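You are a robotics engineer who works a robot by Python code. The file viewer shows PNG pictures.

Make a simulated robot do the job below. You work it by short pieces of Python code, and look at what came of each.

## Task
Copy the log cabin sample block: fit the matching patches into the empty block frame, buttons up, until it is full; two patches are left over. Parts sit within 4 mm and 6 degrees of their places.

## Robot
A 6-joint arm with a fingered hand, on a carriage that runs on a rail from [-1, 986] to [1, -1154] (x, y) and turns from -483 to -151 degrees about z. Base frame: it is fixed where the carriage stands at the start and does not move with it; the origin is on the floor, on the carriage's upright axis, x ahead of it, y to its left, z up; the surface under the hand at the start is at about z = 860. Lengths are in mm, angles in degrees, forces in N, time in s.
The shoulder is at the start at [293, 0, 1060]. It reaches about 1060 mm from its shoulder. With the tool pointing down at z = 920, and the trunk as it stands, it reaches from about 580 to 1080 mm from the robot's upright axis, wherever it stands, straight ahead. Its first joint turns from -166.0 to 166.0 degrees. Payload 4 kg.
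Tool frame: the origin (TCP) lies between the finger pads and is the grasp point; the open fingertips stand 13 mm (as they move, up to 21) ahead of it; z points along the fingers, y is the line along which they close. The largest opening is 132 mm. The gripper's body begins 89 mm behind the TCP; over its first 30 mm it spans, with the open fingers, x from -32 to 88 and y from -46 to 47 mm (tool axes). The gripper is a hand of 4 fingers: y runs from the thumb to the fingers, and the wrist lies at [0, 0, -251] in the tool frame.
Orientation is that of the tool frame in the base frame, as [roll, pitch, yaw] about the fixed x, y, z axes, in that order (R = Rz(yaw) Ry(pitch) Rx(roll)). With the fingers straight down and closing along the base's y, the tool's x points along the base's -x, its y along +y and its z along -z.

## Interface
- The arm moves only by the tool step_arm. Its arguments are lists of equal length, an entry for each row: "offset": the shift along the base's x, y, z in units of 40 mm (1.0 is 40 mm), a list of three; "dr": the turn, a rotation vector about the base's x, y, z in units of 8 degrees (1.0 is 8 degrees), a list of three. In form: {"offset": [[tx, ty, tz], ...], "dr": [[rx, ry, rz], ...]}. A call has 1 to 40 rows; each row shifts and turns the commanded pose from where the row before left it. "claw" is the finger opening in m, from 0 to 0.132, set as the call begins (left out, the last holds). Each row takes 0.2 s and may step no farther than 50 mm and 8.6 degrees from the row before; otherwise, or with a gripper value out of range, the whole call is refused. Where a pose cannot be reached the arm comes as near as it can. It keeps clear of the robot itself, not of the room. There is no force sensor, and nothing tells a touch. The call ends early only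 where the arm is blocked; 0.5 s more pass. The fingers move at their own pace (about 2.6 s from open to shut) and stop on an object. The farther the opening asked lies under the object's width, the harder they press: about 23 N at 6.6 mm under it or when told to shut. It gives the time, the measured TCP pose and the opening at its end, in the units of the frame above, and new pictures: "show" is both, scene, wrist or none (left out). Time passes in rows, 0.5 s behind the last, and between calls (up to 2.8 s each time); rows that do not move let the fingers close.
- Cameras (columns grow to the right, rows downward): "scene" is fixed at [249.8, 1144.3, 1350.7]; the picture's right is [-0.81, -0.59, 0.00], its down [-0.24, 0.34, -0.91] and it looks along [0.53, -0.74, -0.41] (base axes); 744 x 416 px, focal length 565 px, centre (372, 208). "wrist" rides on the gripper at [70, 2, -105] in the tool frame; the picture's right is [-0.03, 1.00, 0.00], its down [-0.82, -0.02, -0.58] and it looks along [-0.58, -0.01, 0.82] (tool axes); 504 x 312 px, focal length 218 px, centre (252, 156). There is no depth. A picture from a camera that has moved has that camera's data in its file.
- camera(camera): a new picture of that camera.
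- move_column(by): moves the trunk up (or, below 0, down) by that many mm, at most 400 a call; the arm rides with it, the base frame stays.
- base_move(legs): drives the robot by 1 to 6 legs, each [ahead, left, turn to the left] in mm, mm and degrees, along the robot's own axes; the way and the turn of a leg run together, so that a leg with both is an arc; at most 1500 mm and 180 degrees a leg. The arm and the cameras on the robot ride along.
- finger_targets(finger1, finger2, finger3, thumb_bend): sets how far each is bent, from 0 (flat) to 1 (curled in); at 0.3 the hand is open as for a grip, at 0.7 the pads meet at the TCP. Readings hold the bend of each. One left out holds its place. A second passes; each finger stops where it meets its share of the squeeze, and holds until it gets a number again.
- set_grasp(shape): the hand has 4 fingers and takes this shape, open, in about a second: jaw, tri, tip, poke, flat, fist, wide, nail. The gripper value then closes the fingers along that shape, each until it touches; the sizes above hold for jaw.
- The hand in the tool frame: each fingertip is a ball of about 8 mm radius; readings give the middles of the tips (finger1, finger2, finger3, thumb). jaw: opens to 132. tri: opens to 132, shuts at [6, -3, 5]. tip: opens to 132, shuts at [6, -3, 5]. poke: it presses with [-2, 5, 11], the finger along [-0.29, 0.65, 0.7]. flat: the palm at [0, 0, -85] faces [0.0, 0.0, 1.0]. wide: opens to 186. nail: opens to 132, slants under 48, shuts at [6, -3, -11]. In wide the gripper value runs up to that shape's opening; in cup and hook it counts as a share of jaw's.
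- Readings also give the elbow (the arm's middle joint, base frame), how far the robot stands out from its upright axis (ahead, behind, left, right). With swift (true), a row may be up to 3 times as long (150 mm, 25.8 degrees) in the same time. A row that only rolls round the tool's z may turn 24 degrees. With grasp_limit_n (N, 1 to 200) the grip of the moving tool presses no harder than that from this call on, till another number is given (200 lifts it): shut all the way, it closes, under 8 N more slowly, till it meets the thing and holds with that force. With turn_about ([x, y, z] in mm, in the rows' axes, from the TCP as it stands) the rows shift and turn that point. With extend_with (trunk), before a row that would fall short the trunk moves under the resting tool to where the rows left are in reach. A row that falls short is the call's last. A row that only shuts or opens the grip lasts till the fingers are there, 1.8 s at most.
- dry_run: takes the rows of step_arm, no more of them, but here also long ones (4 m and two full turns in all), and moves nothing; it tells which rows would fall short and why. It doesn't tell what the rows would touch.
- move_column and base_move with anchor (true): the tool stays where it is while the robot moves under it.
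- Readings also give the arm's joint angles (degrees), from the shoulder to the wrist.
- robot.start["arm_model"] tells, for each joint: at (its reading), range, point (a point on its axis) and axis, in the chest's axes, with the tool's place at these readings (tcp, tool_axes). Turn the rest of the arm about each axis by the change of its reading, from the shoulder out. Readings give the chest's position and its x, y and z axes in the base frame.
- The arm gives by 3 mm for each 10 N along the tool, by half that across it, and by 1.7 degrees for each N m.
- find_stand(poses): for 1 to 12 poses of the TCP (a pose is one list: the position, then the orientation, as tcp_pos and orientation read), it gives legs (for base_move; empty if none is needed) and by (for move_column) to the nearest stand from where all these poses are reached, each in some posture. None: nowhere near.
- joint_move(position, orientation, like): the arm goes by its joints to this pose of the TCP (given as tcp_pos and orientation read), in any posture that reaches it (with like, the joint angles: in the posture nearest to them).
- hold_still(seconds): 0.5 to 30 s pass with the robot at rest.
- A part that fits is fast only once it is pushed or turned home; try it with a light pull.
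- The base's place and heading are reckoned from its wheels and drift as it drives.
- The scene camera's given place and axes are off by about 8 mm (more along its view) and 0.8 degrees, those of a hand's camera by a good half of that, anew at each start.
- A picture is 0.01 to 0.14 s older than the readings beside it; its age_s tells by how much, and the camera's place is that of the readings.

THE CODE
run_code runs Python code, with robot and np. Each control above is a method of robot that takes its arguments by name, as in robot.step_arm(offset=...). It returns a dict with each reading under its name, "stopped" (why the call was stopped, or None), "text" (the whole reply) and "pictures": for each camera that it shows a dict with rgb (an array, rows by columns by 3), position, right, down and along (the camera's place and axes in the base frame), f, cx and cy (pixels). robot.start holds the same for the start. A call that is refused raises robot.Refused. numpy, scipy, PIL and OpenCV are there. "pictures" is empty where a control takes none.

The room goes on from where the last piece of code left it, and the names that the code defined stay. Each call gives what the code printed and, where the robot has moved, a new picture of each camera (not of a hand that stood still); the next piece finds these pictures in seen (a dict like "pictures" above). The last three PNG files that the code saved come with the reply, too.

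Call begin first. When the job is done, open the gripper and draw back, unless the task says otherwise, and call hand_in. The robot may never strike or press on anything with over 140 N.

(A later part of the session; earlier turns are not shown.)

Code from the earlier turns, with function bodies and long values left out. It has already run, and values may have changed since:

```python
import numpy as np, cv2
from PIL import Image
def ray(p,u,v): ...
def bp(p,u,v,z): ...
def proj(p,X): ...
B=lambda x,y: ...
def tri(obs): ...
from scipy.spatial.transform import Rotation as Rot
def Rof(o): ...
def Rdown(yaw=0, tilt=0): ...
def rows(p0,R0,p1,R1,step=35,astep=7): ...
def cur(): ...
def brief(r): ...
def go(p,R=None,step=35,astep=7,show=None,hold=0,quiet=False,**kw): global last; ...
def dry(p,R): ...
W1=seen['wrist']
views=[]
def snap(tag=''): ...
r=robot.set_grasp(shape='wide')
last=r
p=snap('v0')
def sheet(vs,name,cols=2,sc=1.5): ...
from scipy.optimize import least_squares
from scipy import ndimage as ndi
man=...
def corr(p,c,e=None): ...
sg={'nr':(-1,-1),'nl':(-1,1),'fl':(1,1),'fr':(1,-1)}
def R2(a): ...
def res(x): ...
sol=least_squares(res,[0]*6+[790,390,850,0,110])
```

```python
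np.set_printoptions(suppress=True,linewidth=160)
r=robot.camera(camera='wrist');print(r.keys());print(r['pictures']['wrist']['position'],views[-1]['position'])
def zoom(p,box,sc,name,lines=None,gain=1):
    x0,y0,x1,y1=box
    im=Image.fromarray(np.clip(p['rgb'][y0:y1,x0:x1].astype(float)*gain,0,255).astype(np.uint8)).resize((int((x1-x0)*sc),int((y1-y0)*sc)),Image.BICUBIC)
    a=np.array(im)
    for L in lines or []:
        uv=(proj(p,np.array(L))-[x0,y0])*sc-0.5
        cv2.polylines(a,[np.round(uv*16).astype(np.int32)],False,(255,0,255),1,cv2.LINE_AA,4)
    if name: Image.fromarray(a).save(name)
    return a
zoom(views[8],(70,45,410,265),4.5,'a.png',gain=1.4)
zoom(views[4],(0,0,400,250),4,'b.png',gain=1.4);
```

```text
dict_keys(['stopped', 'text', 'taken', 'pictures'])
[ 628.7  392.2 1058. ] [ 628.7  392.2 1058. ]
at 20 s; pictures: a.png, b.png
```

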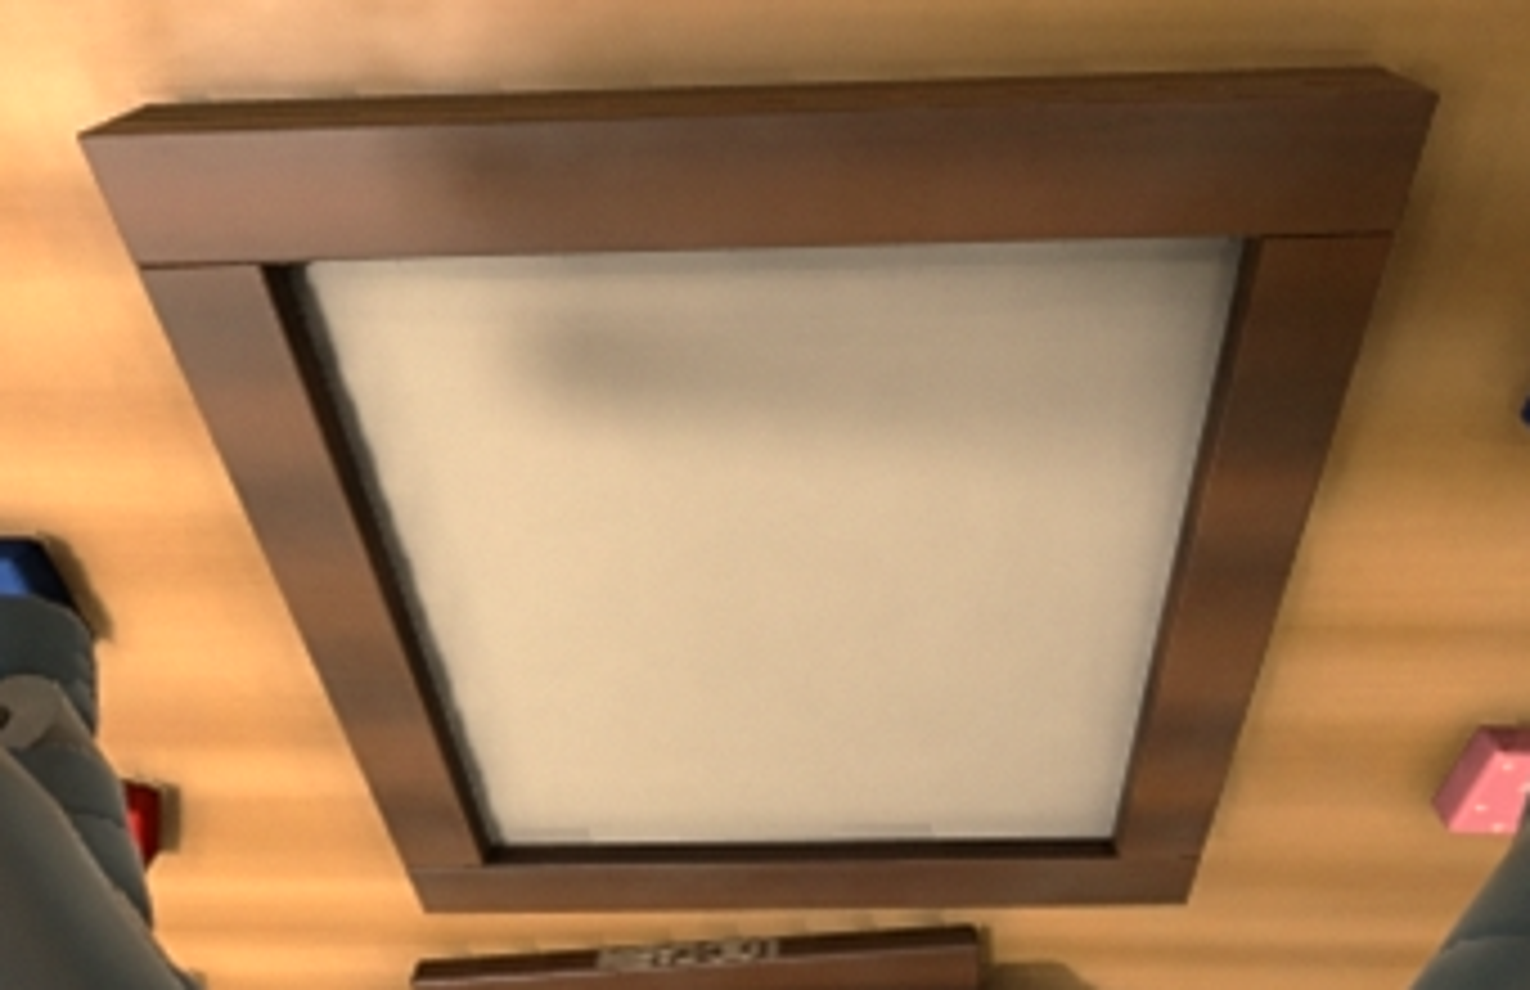

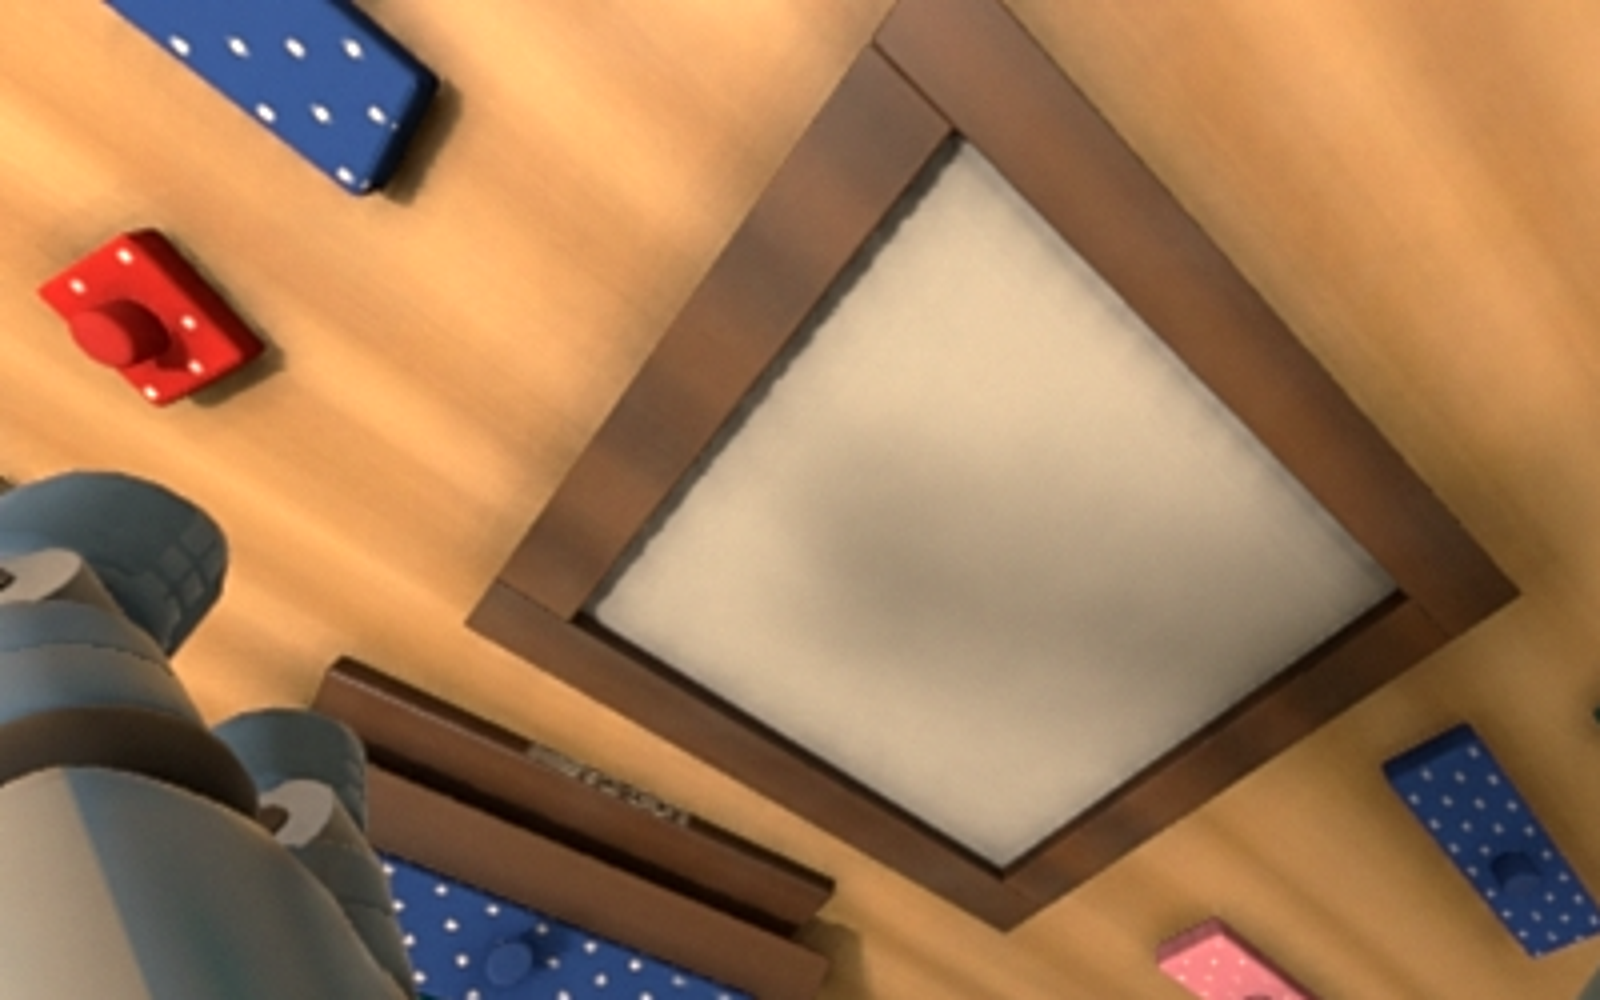

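```python
def sample(img,uv):
    return np.stack([ndi.map_coordinates(img[...,c],[uv[...,1]-0.5,uv[...,0]-0.5],order=1,mode='nearest') for c in range(img.shape[2])],-1)
def find_edge(img,q,A,Bp,N3,w,n=14,rng=2.5,trim=0.08,minc=6,mask=None):
    # A,Bp 3D ends; N3 3D direction; w colour weights: value rises along N3
    ts=np.linspace(trim,1-trim,n);P=A+(Bp-A)*ts[:,None]
    uv=proj(q,P);t=proj(q,Bp)-proj(q,A);t/=np.linalg.norm(t);nn=np.array([-t[1],t[0]])
    m=(A+Bp)/2
    if (proj(q,m+N3*0.5)-proj(q,m))@nn<0: nn=-nn
    ss=np.arange(-rng-0.75,rng+0.76,0.25);out=[]
    H,Wd=img.shape[:2]
    for k in range(n):
        u=uv[k]
        if not(4<u[0]<Wd-4 and 4<u[1]<H-4):continue
        if mask is not None and mask[int(u[1]),int(u[0])]:continue
        g=u+ss[:,None,None]*nn+np.array([-1,0,1])[None,:,None]*t
        pr=sample(img,g).mean(1)
        d=pr[6:]-pr[:-6]
        d=np.linalg.norm(d,axis=1) if w is None else d@np.array(w,float)
        j=np.argmax(d)
        if j==0 or j==len(d)-1 or d[j]<minc: continue
        lo=max(0,j-4);hi=min(len(d),j+5);ww=np.clip(d[lo:hi]-0.6*d[j],0,None)
        so=(ss[3:-3][lo:hi]@ww)/ww.sum()
        out.append(u+so*nn)
    return np.array(out).reshape(-1,2)
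def linedist(q,A,Bp,pts):
    a=proj(q,A);b=proj(q,Bp);t=(b-a)/np.linalg.norm(b-a)
    return (pts-a)@np.array([-t[1],t[0]])
def sqedge(cx,cy,a,hx,hy,z,side):
    nrm=np.array([(1,0),(0,1),(-1,0),(0,-1)][side],float);tt=np.array([-nrm[1],nrm[0]]);h=np.array([hx,hy]);R=R2(a)
    return np.r_[[cx,cy]+R@((nrm-tt)*h),z],np.r_[[cx,cy]+R@((nrm+tt)*h),z],np.r_[R@nrm,0]
LUM=np.array([1,1,1])/3
def fedge(F,kind,side):
    fx,fy,fz,fa,ho,hi,zf,zt=F
    h,z={'ot':(ho,fz),'ob':(ho,zt),'it':(hi,fz),'if':(hi,zf)}[kind]
    return sqedge(fx,fy,fa,h,h,z,side)
def frame_obs(q,F,rng=2.5,mask=None):
    img=q['rgb'].astype(float);obs=[]
    for side in range(4):
        A,Bp,N=fedge(F,'ot',side);dd=(q['position']-A)@N
        if dd<-5: obs.append(('ot',side,find_edge(img,q,A,Bp,N,LUM,rng=rng,mask=mask)))
        elif dd>25 and side==2:
            A,Bp,N=fedge(F,'ob',side);obs.append(('ob',side,find_edge(img,q,A,Bp,N,LUM,rng=rng,mask=mask)))
        A,Bp,N=fedge(F,'it',side);dd=(q['position']-A)@N
        if dd>3: obs.append(('it',side,find_edge(img,q,A,Bp,N,-LUM,rng=rng,mask=mask)))
        elif dd<-70:
            obs.append(('it',side,find_edge(img,q,A,Bp,N,[1,0,0],rng=min(rng,2),mask=mask)))
            if side!=3:
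                A,Bp,N=fedge(F,'if',side);obs.append(('if',side,find_edge(img,q,A,Bp,N,-LUM,rng=rng,mask=mask)))
    return [o for o in obs if len(o[2])>2]
C=np.r_[sol.x[:6],0];F=np.array([783.6,381.6,883.7,0.28,112.4,89,875,862]);nv=9;E=np.zeros((nv,6))
for it in range(4):
    OB=[frame_obs(corr(views[i],C,E[i]),F,rng=3 if it<2 else 1.5) for i in range(nv)]
    def res(x):
        c=np.r_[x[:6],0];f=x[6:14];e=x[14:].reshape(-1,6);out=[]
        for i in range(nv):
            q=corr(views[i],c,e[i])
            for k,sd,pts in OB[i]:
                A,Bp,N=fedge(f,k,sd);out.append(linedist(q,A,Bp,pts)/0.5)
        return np.concatenate(out+[c[:3]/5,c[3:6]/0.5,(e/[.5,.5,.5,.1,.1,.1]).ravel()])
    so=least_squares(res,np.r_[C[:6],F,E.ravel()],loss='soft_l1')
    C=np.r_[so.x[:6],0];F=so.x[6:14];E=so.x[14:].reshape(-1,6)
    print(C.round(2),F.round(2),np.median(abs(so.fun))*0.5)
print(E.round(2))
cov=np.linalg.inv(so.jac.T@so.jac);print(np.sqrt(np.diag(cov))[:14].round(2))
for i in range(nv):
    q=corr(views[i],C,E[i]);print(i,[(k,sd,round(linedist(q,*fedge(F,k,sd)[:2],pts).mean(),2)) for k,sd,pts in OB[i]])
def flines(F): return [fedge(F,k,sd)[:2] for k in('ot','it','if') for sd in range(4)]
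zoom(corr(views[8],C,E[8]),(70,45,410,265),4.5,'a.png',flines(F),gain=1.4);
```

```text
[ 3.19 -0.39  1.22 -0.18 -0.56  0.02  0.  ] [783.52 381.83 885.91   0.24 114.17  90.6  878.97 865.68] 0.1174989427627385
[ 3.15 -0.32  0.87 -0.18 -0.55 -0.02  0.  ] [783.54 381.78 886.08   0.27 114.24  90.7  879.1  865.7 ] 0.1114588323642842
[ 3.18 -0.33  1.08 -0.18 -0.56 -0.01  0.  ] [783.54 381.78 886.04   0.26 114.16  90.65 879.06 865.57] 0.10945877508894647
[ 3.18 -0.33  1.08 -0.18 -0.56 -0.01  0.  ] [783.54 381.78 886.04   0.26 114.16  90.65 879.06 865.57] 0.10913196843755715
[[-0.19 -0.15 -0.53 -0.04  0.15 -0.03]
 [ 0.38  0.11  0.92  0.   -0.04 -0.07]
 [-0.06  0.11 -0.17 -0.01  0.02 -0.03]
 [-0.13 -0.12 -0.06 -0.04 -0.02 -0.02]
 [ 0.38  0.9   0.1   0.01 -0.03  0.02]
 [-0.   -2.73  0.5   0.68  0.05  0.17]
 [-0.04  0.03 -0.21  0.11 -0.06 -0.01]
 [-0.1  -0.18 -0.08  0.03  0.05  0.03]
 [-0.12  0.3  -0.03 -0.07  0.01  0.  ]]
[0.8  1.35 2.54 0.06 0.15 0.22 0.41 0.44 2.37 0.26 0.43 0.34 2.37 2.4 ]
0 [('ot', 0, np.float64(-0.13)), ('it', 0, np.float64(0.18)), ('if', 0, np.float64(-0.0)), ('ot', 1, np.float64(-0.0)), ('it', 1, np.float64(0.58)), ('if', 1, np.float64(-0.3)), ('ob', 2, np.float64(-0.07)), ('it', 2, np.float64(0.07)), ('ot', 3, np.float64(0.06))]
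1 [('ot', 0, np.float64(-0.0)), ('it', 0, np.float64(-0.08)), ('if', 0, np.float64(0.05)), ('it', 1, np.float64(0.28)), ('if', 1, np.float64(-0.24)), ('ot', 3, np.float64(-0.15)), ('it', 3, np.float64(0.12))]
2 [('ot', 0, np.float64(0.04)), ('it', 0, np.float64(-0.05)), ('if', 0, np.float64(0.02)), ('ot', 1, np.float64(0.32)), ('it', 1, np.float64(0.06)), ('if', 1, np.float64(-0.09)), ('ot', 3, np.float64(-0.14)), ('it', 3, np.float64(0.15))]
3 [('ot', 0, np.float64(0.0)), ('it', 0, np.float64(-0.17)), ('if', 0, np.float64(0.11)), ('ot', 1, np.float64(0.2)), ('it', 1, np.float64(0.18)), ('if', 1, np.float64(-0.18)), ('ob', 2, np.float64(0.0)), ('it', 2, np.float64(-0.04)), ('ot', 3, np.float64(-0.14)), ('it', 3, np.float64(0.17))]
4 [('ot', 0, np.float64(0.01)), ('it', 0, np.float64(-0.1)), ('if', 0, np.float64(0.1)), ('ot', 1, np.float64(-0.01)), ('it', 1, np.float64(-0.09)), ('if', 1, np.float64(0.08)), ('it', 2, np.float64(0.02)), ('ot', 3, np.float64(0.01))]
5 [('ot', 0, np.float64(0.1)), ('it', 0, np.float64(0.14)), ('if', 0, np.float64(0.11)), ('ot', 1, np.float64(0.03)), ('it', 1, np.float64(-0.38)), ('if', 1, np.float64(-0.22)), ('ot', 2, np.float64(0.25)), ('it', 3, np.float64(-0.34))]
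6 [('ot', 0, np.float64(0.02)), ('it', 0, np.float64(-0.32)), ('if', 0, np.float64(0.13)), ('it', 1, np.float64(0.09)), ('it', 2, np.float64(-0.07)), ('ot', 3, np.float64(0.02)), ('it', 3, np.float64(0.14))]
7 [('ot', 0, np.float64(0.01)), ('it', 0, np.float64(-0.03)), ('if', 0, np.float64(0.04)), ('it', 1, np.float64(0.02)), ('ot', 2, np.float64(0.0)), ('ot', 3, np.float64(-0.0)), ('it', 3, np.float64(0.03))]
8 [('ot', 0, np.float64(0.06)), ('it', 0, np.float64(-0.12)), ('if', 0, np.float64(0.06)), ('ot', 1, np.float64(0.08)), ('it', 1, np.float64(0.04)), ('if', 1, np.float64(-0.11)), ('ob', 2, np.float64(0.04)), ('it', 2, np.float64(-0.05)), ('ot', 3, np.float64(-0.21)), ('it', 3, np.float64(0.22))]
at 20 s; pictures: a.png
```

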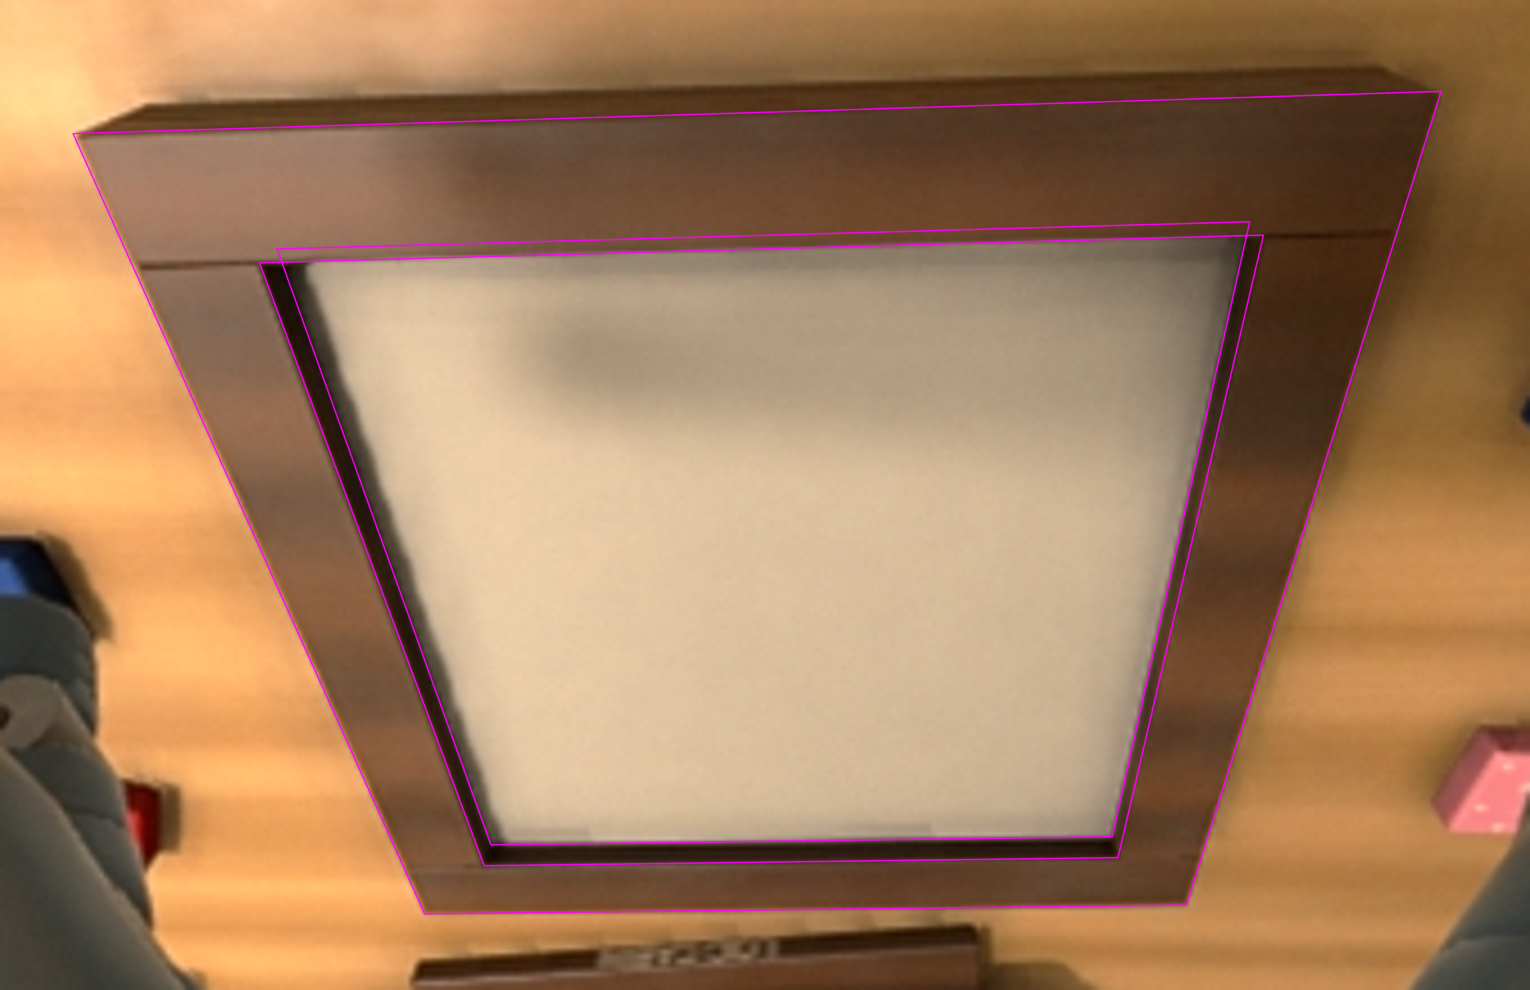

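```python
q=corr(views[0],C,E[0])
btn={'teal3':(236,86),'yel2':(124,135),'green':(246,160),'blue5':(225,211),'red':(280,259),'cream4':(242,301),'teal2':(630,101),'blue4':(608,171),'pink':(579,250),'yel1':(741,70)}
rough={k:bp(q,v[0]/1.5,v[1]/1.5,886) for k,v in btn.items()}
rough['cream3']=bp(corr(W1,C),484,117,886)
for k,v in rough.items():print(k,v.round())
cmdp,cmdR=cur();LOG=[]
def mv(p=None,R=None,step=35,astep=7,hold=1,quiet=False,**kw):
    global last,cmdp,cmdR
    p=cmdp if p is None else np.array(p,float)
    if R is None:R=cmdR
    o,d=rows(cmdp,cmdR,p,R,step,astep)
    o=o+[[0,0,0]]*hold; d=d+[[0,0,0]]*hold
    while o:
        last=robot.step_arm(offset=o[:40],dr=d[:40],**kw); o=o[40:];d=d[40:]
        if last['stopped']: print('STOPPED',last['stopped'],last['text']);cmdp,cmdR=cur();raise RuntimeError('stopped')
    cmdp,cmdR=p.copy(),R
    ep=np.array(last['tcp_pos'])-cmdp;er=(Rof(last['orientation'])*cmdR.inv()).as_rotvec(degrees=True)
    LOG.append(np.r_[cmdp,ep,er])
    if not quiet: print('t',last['t'],'cmd',cmdp.round(1),'err',ep.round(1),er.round(2),'w',last['width'])
    if np.linalg.norm(ep)>10: print(last['text']);raise RuntimeError('far from the command')
    return last
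def snap(tag=''):
    r=robot.camera(camera='wrist'); p=dict(r['pictures']['wrist'])
    p['tcp']=np.array(last['tcp_pos'],float);p['ori']=np.array(last['orientation'],float);p['tag']=tag
    p['cmdp']=cmdp.copy();p['cmdR']=cmdR;p['tips']=np.array(last['fingertips'])
    views.append(p); return p
for k in ['teal2','yel1','cream3','blue4']:
    mv([rough[k][0]-10,rough[k][1],945],Rdown(0),hold=3);snap(k)
sheet(views[-4:],'a.png')
```

```text
teal3 [621. 172. 886.]
yel2 [672.  21. 886.]
green [707. 160. 886.]
blue5 [781. 111. 886.]
red [869. 170. 886.]
cream4 [960.  86. 886.]
teal2 [649. 610. 886.]
blue4 [734. 617. 886.]
pink [861. 622. 886.]
yel1 [620. 714. 886.]
cream3 [745. 770. 886.]
t 22.1 cmd [639.  610.2 945. ] err [-0.3  1.1  1. ] [ 0.1 -0.4 -0.5] w 185.0
t 23.6 cmd [610.5 714.4 945. ] err [-1.3  0.2  0.4] [ 0.1 -0.4 -0.5] w 185.0
t 25.1 cmd [735.1 770.3 945. ] err [ 0.5 -1.4  1.1] [-0.  -0.1 -0.4] w 185.0
t 26.8 cmd [723.8 617.4 945. ] err [ 0.3 -0.1  0.1] [ 0.1 -0.2 -0.3] w 185.0
at 27 s; pictures: scene, wrist, a.png
```

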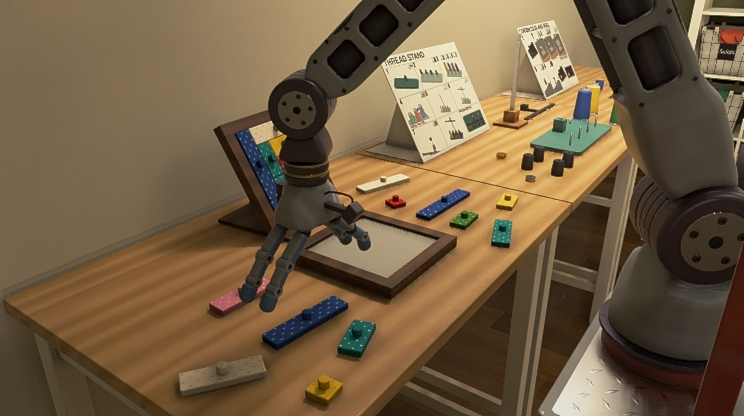

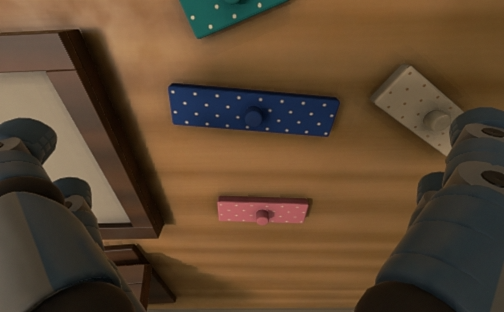

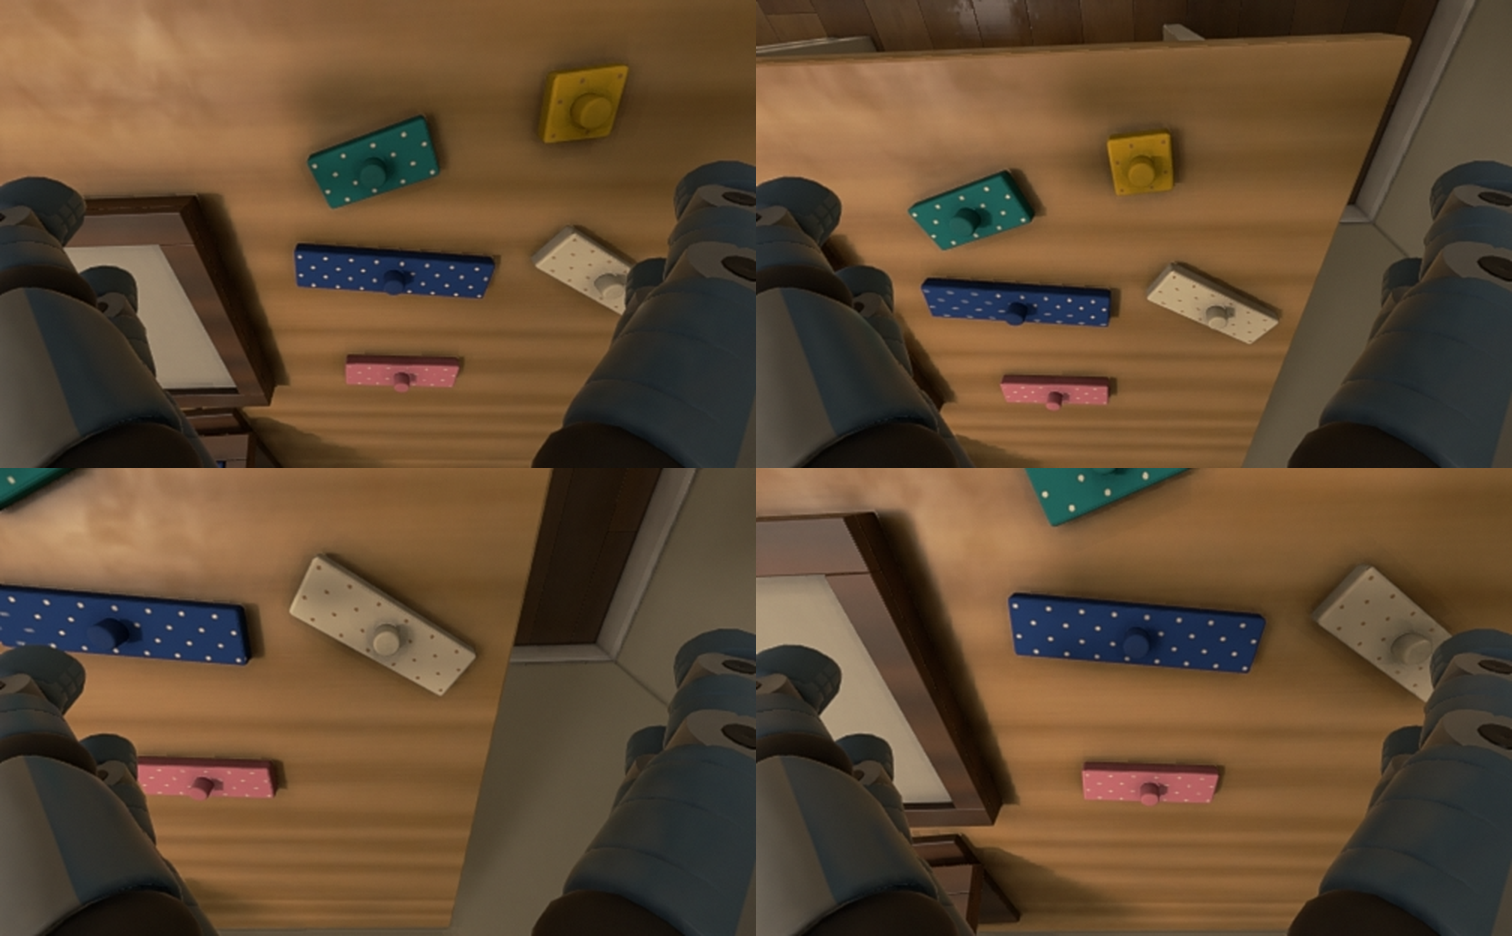

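```python
mv([700,400,970],Rdown(0),hold=3);snap('frame')
for k,pp in [('teal3',[612,172]),('yel2',[660,40]),('blue5',[770,111]),('red',[860,150]),('cream4',[930,100])]:
    mv([pp[0],pp[1],950],Rdown(0),hold=3);snap(k)
sheet(views[-6:],'a.png')
```

```text
t 28.9 cmd [700. 400. 970.] err [-0.5 -2.5  0.4] [-0.  -0.1 -0.4] w 185.0
t 31.4 cmd [612. 172. 950.] err [-1.8 -2.   0.5] [-0.1 -0.1 -0.4] w 185.0
t 33.1 cmd [660.  40. 950.] err [-1.6 -1.4  0. ] [ 0.1 -0.2 -0.3] w 185.0
t 34.6 cmd [770. 111. 950.] err [ 0.5 -0.4 -2.4] [ 0.   0.  -0.4] w 185.0
t 36.1 cmd [860. 150. 950.] err [-1.3  1.6 -0.1] [ 0.   0.  -0.4] w 185.0
t 37.3 cmd [930. 100. 950.] err [ 0.1  0.2 -1.4] [ 0.1 -0.  -0.4] w 185.0
at 37 s; pictures: scene, wrist, a.png
```

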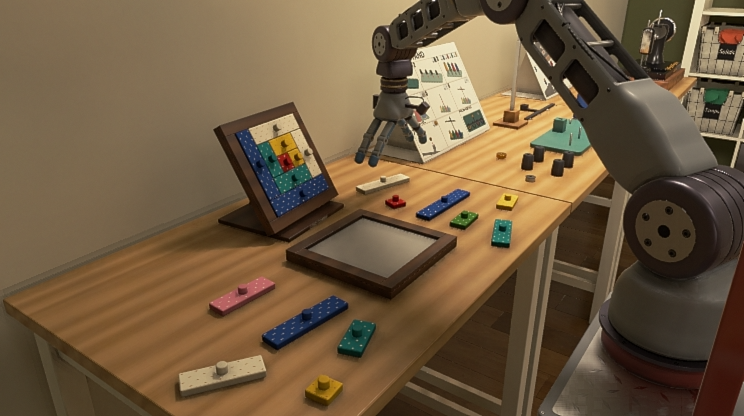

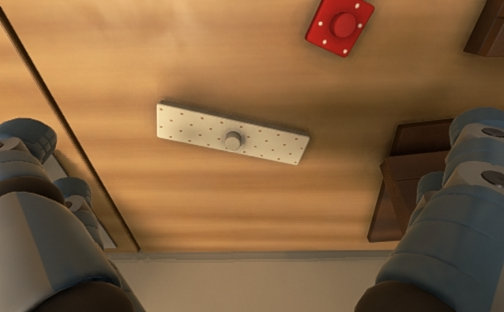

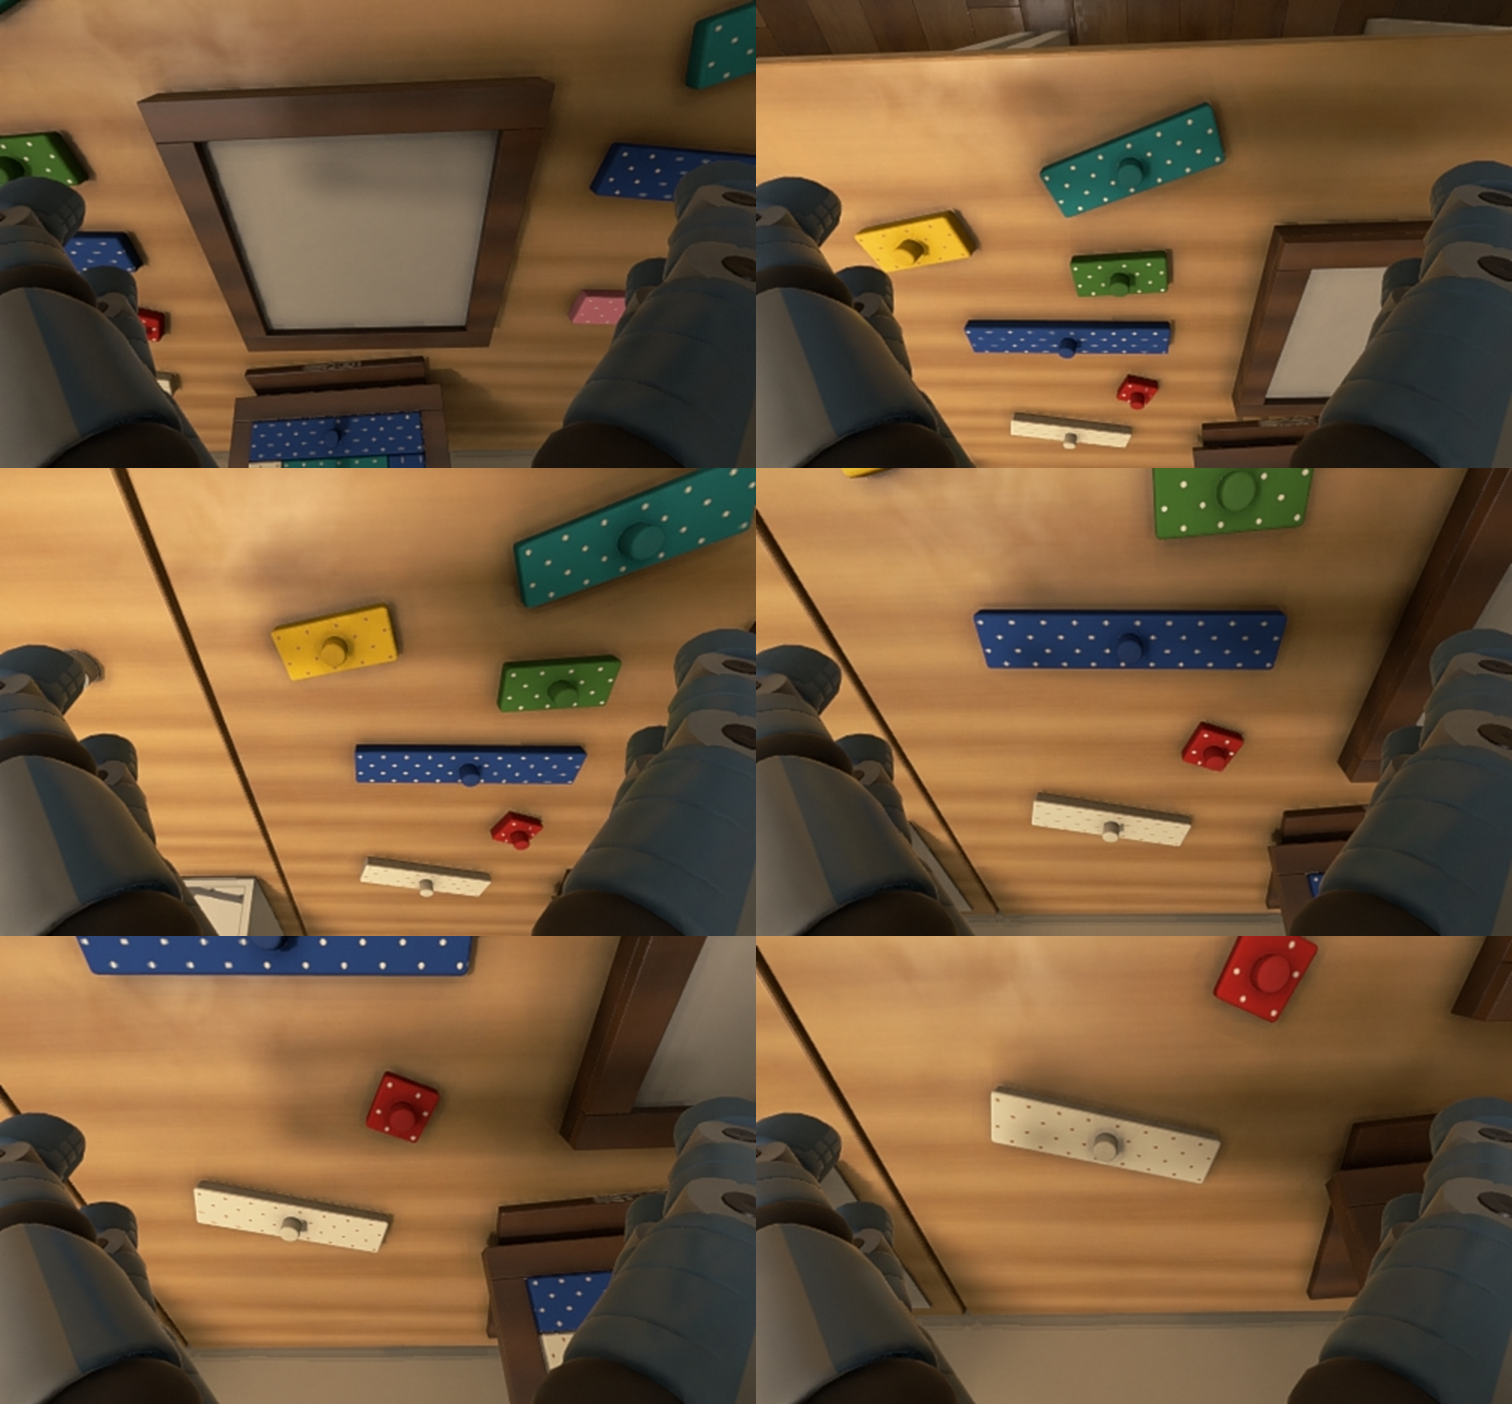

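```python
mc={'teal2':(9,(0,0),[(307,160),(425,116),(439,172),(332,209)]),
'yel1':(10,(756,0),[(1107,136),(1170,132),(1172,191),(1115,195)]),
'cream3':(11,(0,468),[(318,556),(476,655),(442,696),(290,610)]),
'blue4':(12,(756,468),[(1009,595),(1266,617),(1250,673),(1015,655)]),
'teal3':(14,(756,0),[(1040,172),(1211,103),(1224,160),(1068,218)]),
'yel2':(15,(0,468),[(271,631),(388,606),(397,657),(290,681)]),
'blue5':(16,(756,468),[(974,614),(1287,615),(1273,669),(987,669)]),
'red':(17,(0,936),[(386,1073),(439,1090),(417,1143),(367,1126)]),
'cream4':(18,(756,936),[(991,1091),(1221,1142),(1202,1184),(992,1141)])}
PT={}
for k,(i,o,cs) in mc.items():
    q=corr(views[i],C);P=np.array([bp(q,*((np.array(c)-o)/1.5),875) for c in cs])[:,:2]
    L=(P[1]-P[0]+P[2]-P[3])/2;Wv=(P[3]-P[0]+P[2]-P[1])/2
    PT[k]=np.r_[P.mean(0),np.degrees(np.arctan2(-L[0],L[1])),np.linalg.norm(Wv)/2,np.linalg.norm(L)/2]
    print(k,PT[k].round(1))
# mask of the fingers in the wide shape
st=np.stack([v['rgb'].astype(float) for v in views]);dark=(np.median(st[...,0],0)<95)&(np.median(st[...,2]-st[...,0],0)>-25)
dark[:110]=False;dark[:,150:350]=False
MW=cv2.dilate(cv2.morphologyEx(dark.astype(np.uint8),cv2.MORPH_CLOSE,np.ones((25,25),np.uint8)),np.ones((13,13),np.uint8))>0
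def patch_obs(q,P,zp,zt,rng=2.5,mask=None):
    img=q['rgb'].astype(float);obs=[]
    for sd in range(4):
        A,Bp,N=sqedge(*P,zp,sd);dd=(q['position']-A)@N
        n=int(max(5,np.linalg.norm(A-Bp)/6))
        if dd<0: obs.append(('t',sd,find_edge(img,q,A,Bp,N,None,n=n,rng=rng,trim=4/np.linalg.norm(A-Bp),mask=mask)))
        elif dd>20:
            A,Bp,N=sqedge(*P,zt,sd)
            if N[1]<0.4: obs.append(('b',sd,find_edge(img,q,A,Bp,N,None,n=n,rng=rng,trim=4/np.linalg.norm(A-Bp),mask=mask)))
    return [o for o in obs if len(o[2])>2]
names=list(PT);use=[i for i in range(len(views)) if i!=5];E=np.vstack([E,np.zeros((len(views)-len(E),6))]);zp=875
for it in range(4):
    rg=3 if it<2 else 1.5
    OB={i:frame_obs(corr(views[i],C,E[i]),F,rng=rg,mask=MW) for i in use if i<9 or i==13}
    OP={}
    for i in use:
        q=corr(views[i],C,E[i])
        for k in names:
            d=np.r_[PT[k][:2],zp]-q['position']
            if d@q['along']>50 and np.linalg.norm(d)<380: OP[i,k]=patch_obs(q,PT[k],zp,F[7],rg,MW)
    def unpack(x): return np.r_[x[:6],0],x[6:14],x[14],x[15:60].reshape(9,5),x[60:].reshape(-1,6)
    def res(x):
        c,f,z,pp,e=unpack(x);out=[];Q={i:corr(views[i],c,e[i]) for i in use}
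        for i,ob in OB.items():
            for k,sd,pts in ob: out.append(linedist(Q[i],*fedge(f,k,sd)[:2],pts)/0.5)
        for (i,k),ob in OP.items():
            for kd,sd,pts in ob: out.append(linedist(Q[i],*sqedge(*pp[names.index(k)],z if kd=='t' else f[7],sd)[:2],pts)/0.7)
        return np.concatenate(out+[c[:3]/4,c[3:6]/0.5,(e/[.5,.5,.5,.1,.1,.1]).ravel()])
    so=least_squares(res,np.r_[C[:6],F,zp,np.array([PT[k] for k in names]).ravel(),E.ravel()],loss='soft_l1',max_nfev=8)
    C,F,zp,pp,E=unpack(so.x);PT={k:pp[j] for j,k in enumerate(names)}
    print(C.round(2),F.round(2),round(zp,2),np.median(abs(so.fun))*0.5)
for k in names: print(k,PT[k].round(2))
print(E.round(2))
def plines(P,z0,z1): return [sqedge(*P,z,sd)[:2] for z in(z0,z1) for sd in range(4)]
ims=[]
for k,(i,o,cs) in mc.items():
    q=corr(views[i],C,E[i]);u=proj(q,np.r_[PT[k][:2],zp]).astype(int)
    if k in('blue5','cream4','teal2','red'): ims.append(zoom(q,(u[0]-115,u[1]-40,u[0]+115,u[1]+40),4,None,plines(PT[k],zp,F[7]),1.3))
Image.fromarray(np.vstack(ims)).save('a.png')
```

```text
teal2 [647.7 610.   18.9  17.   34.6]
yel1 [615.9 720.1   2.   18.   17. ]
cream3 [741.5 776.5 -34.2  16.8  52.6]
blue4 [732.2 621.6  -7.   17.8  70.3]
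teal3 [620.  169.8  20.5  17.3  52.2]
yel2 [675.   14.7  11.3  16.9  35.2]
blue5 [785.1 107.3  -2.   17.5  88.1]
red [873.7 166.3 -21.4  17.8  16.3]
cream4 [964.7  84.2 -16.   17.2  70.5]
[ 3.12 -0.57  0.16 -0.15 -0.47 -0.24  0.  ] [783.05 382.04 885.92   0.52 114.52  90.98 878.93 865.4 ] 874.83 0.15866774757981109
[ 2.78 -0.47 -0.19 -0.12 -0.4  -0.3   0.  ] [782.91 382.19 886.01   0.64 114.59  91.05 878.94 865.02] 874.77 0.10840890071862917
[ 1.98  0.45  0.93 -0.11 -0.37 -0.33  0.  ] [783.85 381.24 886.25   0.65 114.18  90.76 879.25 864.78] 874.07 0.07638084897406389
[ 1.91  0.37  1.26 -0.12 -0.34 -0.34  0.  ] [783.69 381.24 886.42   0.69 113.91  90.58 879.39 864.49] 873.44 0.08493296381827778
teal2 [649.53 609.    18.41  17.33  35.19]
yel1 [618.46 719.31   5.35  17.38  17.36]
cream3 [742.07 775.94 -33.31  18.69  53.62]
blue4 [735.11 620.39  -6.71  17.44  71.37]
teal3 [621.63 169.3   20.34  17.33  52.69]
yel2 [676.98  13.98  11.08  17.31  36.37]
blue5 [786.57 106.98  -1.9   17.37  89.28]
red [876.51 165.77 -22.52  17.3   17.38]
cream4 [966.48  83.19 -15.51  17.97  71.38]
[[-0.13 -0.36 -0.49 -0.12  0.1  -0.05]
 [ 0.25  0.33  0.74 -0.01 -0.05 -0.02]
 [-0.61  0.1   0.09  0.1   0.01  0.14]
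 [-0.45 -0.47 -0.05 -0.02 -0.05 -0.02]
 [ 0.07  0.45  0.09  0.01 -0.04  0.03]
 [-0.   -1.92  0.   -0.    0.    0.  ]
 [ 0.07 -0.11 -0.23  0.09 -0.07 -0.04]
 [ 0.06 -0.16 -0.2  -0.01  0.04  0.05]
 [-0.5  -0.03  0.   -0.05 -0.04  0.01]
 [-0.64  0.08  0.11  0.03 -0.01 -0.  ]
 [ 0.59 -0.15 -0.19 -0.02  0.04  0.07]
 [-0.2   0.24  0.08  0.02  0.02 -0.07]
 [ 0.7  -0.24  0.15 -0.02 -0.02  0.01]
 [ 0.51  0.16  0.58  0.01 -0.08 -0.04]
 [-0.02  0.16 -0.74 -0.01  0.02  0.01]
 [-0.03 -0.75 -0.09 -0.03  0.02 -0.01]
 [ 0.12  0.21 -0.07  0.05  0.15 -0.02]
 [-0.06  0.2   0.2   0.04  0.01 -0.03]
 [ 0.03 -0.14  0.27 -0.02 -0.03  0.02]]
at 37 s; pictures: a.png
```

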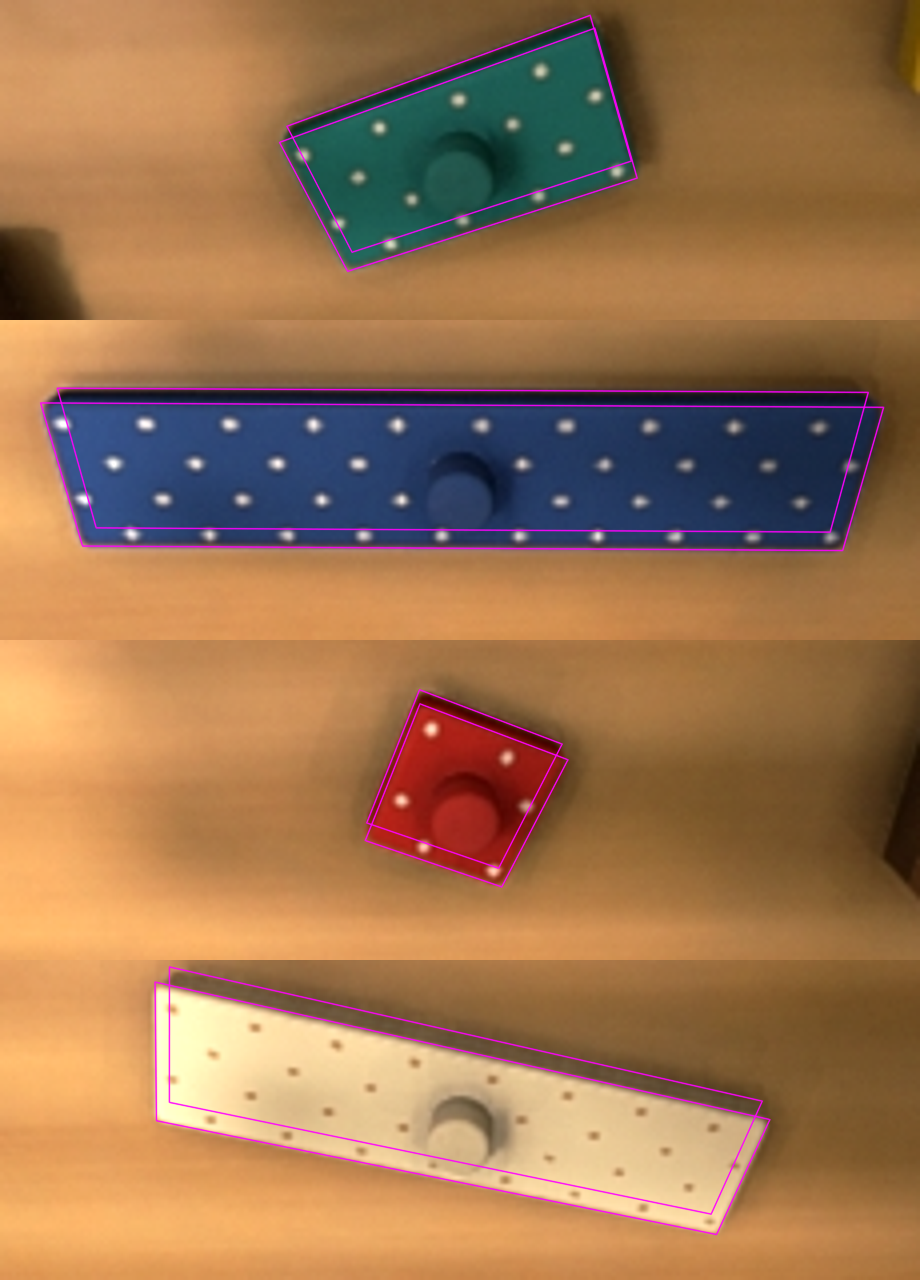

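```python
mv([786,107,960],Rdown(0),hold=1)
sh=[];sc=[]
for shape in['tri','tip','nail']:
    last=robot.set_grasp(shape=shape)
    for w in(0.03,0.012):
        mv(claw=w,hold=10,quiet=True)
        print(shape,w,last['width'],last['bend'],last['fingertips'])
        sh.append(robot.camera(camera='wrist')['pictures']['wrist'])
    sc.append(zoom(robot.camera(camera='scene')['pictures']['scene'],(390,70,500,210),4.5,None,gain=1.5))
sheet(sh,'a.png');Image.fromarray(np.hstack(sc)).save('b.png')
```

```text
t 39.0 cmd [786. 107. 960.] err [-1.9  1.3  1.7] [-0.  -0.1 -0.4] w 185.0
tri 0.03 30.0 [0.61, 0.61, 0.61, 0.61] [[17.9, 22.6, 4.3], [-18.1, 23.2, 5.5], [-18.3, -22.9, 4.2], [18.7, -22.9, 4.8]]
tri 0.012 11.4 [0.67, 0.67, 0.67, 0.67] [[18.4, 13.3, 5.3], [-17.9, 13.0, 5.0], [-18.1, -12.8, 4.7], [18.4, -13.9, 4.7]]
tip 0.03 29.0 [0.61, 0.61, 0.61, 0.61] [[18.5, 22.2, 4.6], [-18.3, 23.1, 4.7], [-17.5, -22.3, 5.4], [17.4, -23.3, 5.1]]
tip 0.012 11.5 [0.66, 0.66, 0.66, 0.66] [[18.1, 14.2, 4.4], [-17.5, 14.0, 4.8], [-18.0, -13.8, 5.5], [17.3, -14.1, 5.5]]
nail 0.03 30.2 [0.66, 0.66, 0.66, 0.51] [[18.2, 22.8, -11.2], [-18.6, 23.5, -11.3], [-18.6, -23.4, -11.5], [18.2, -23.1, -9.2]]
nail 0.012 12.4 [0.72, 0.72, 0.72, 0.56] [[18.1, 13.8, -11.2], [-17.5, 14.6, -10.4], [-18.6, -14.5, -11.1], [17.1, -13.6, -10.9]]
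at 64 s; pictures: scene, wrist, a.png, b.png
```

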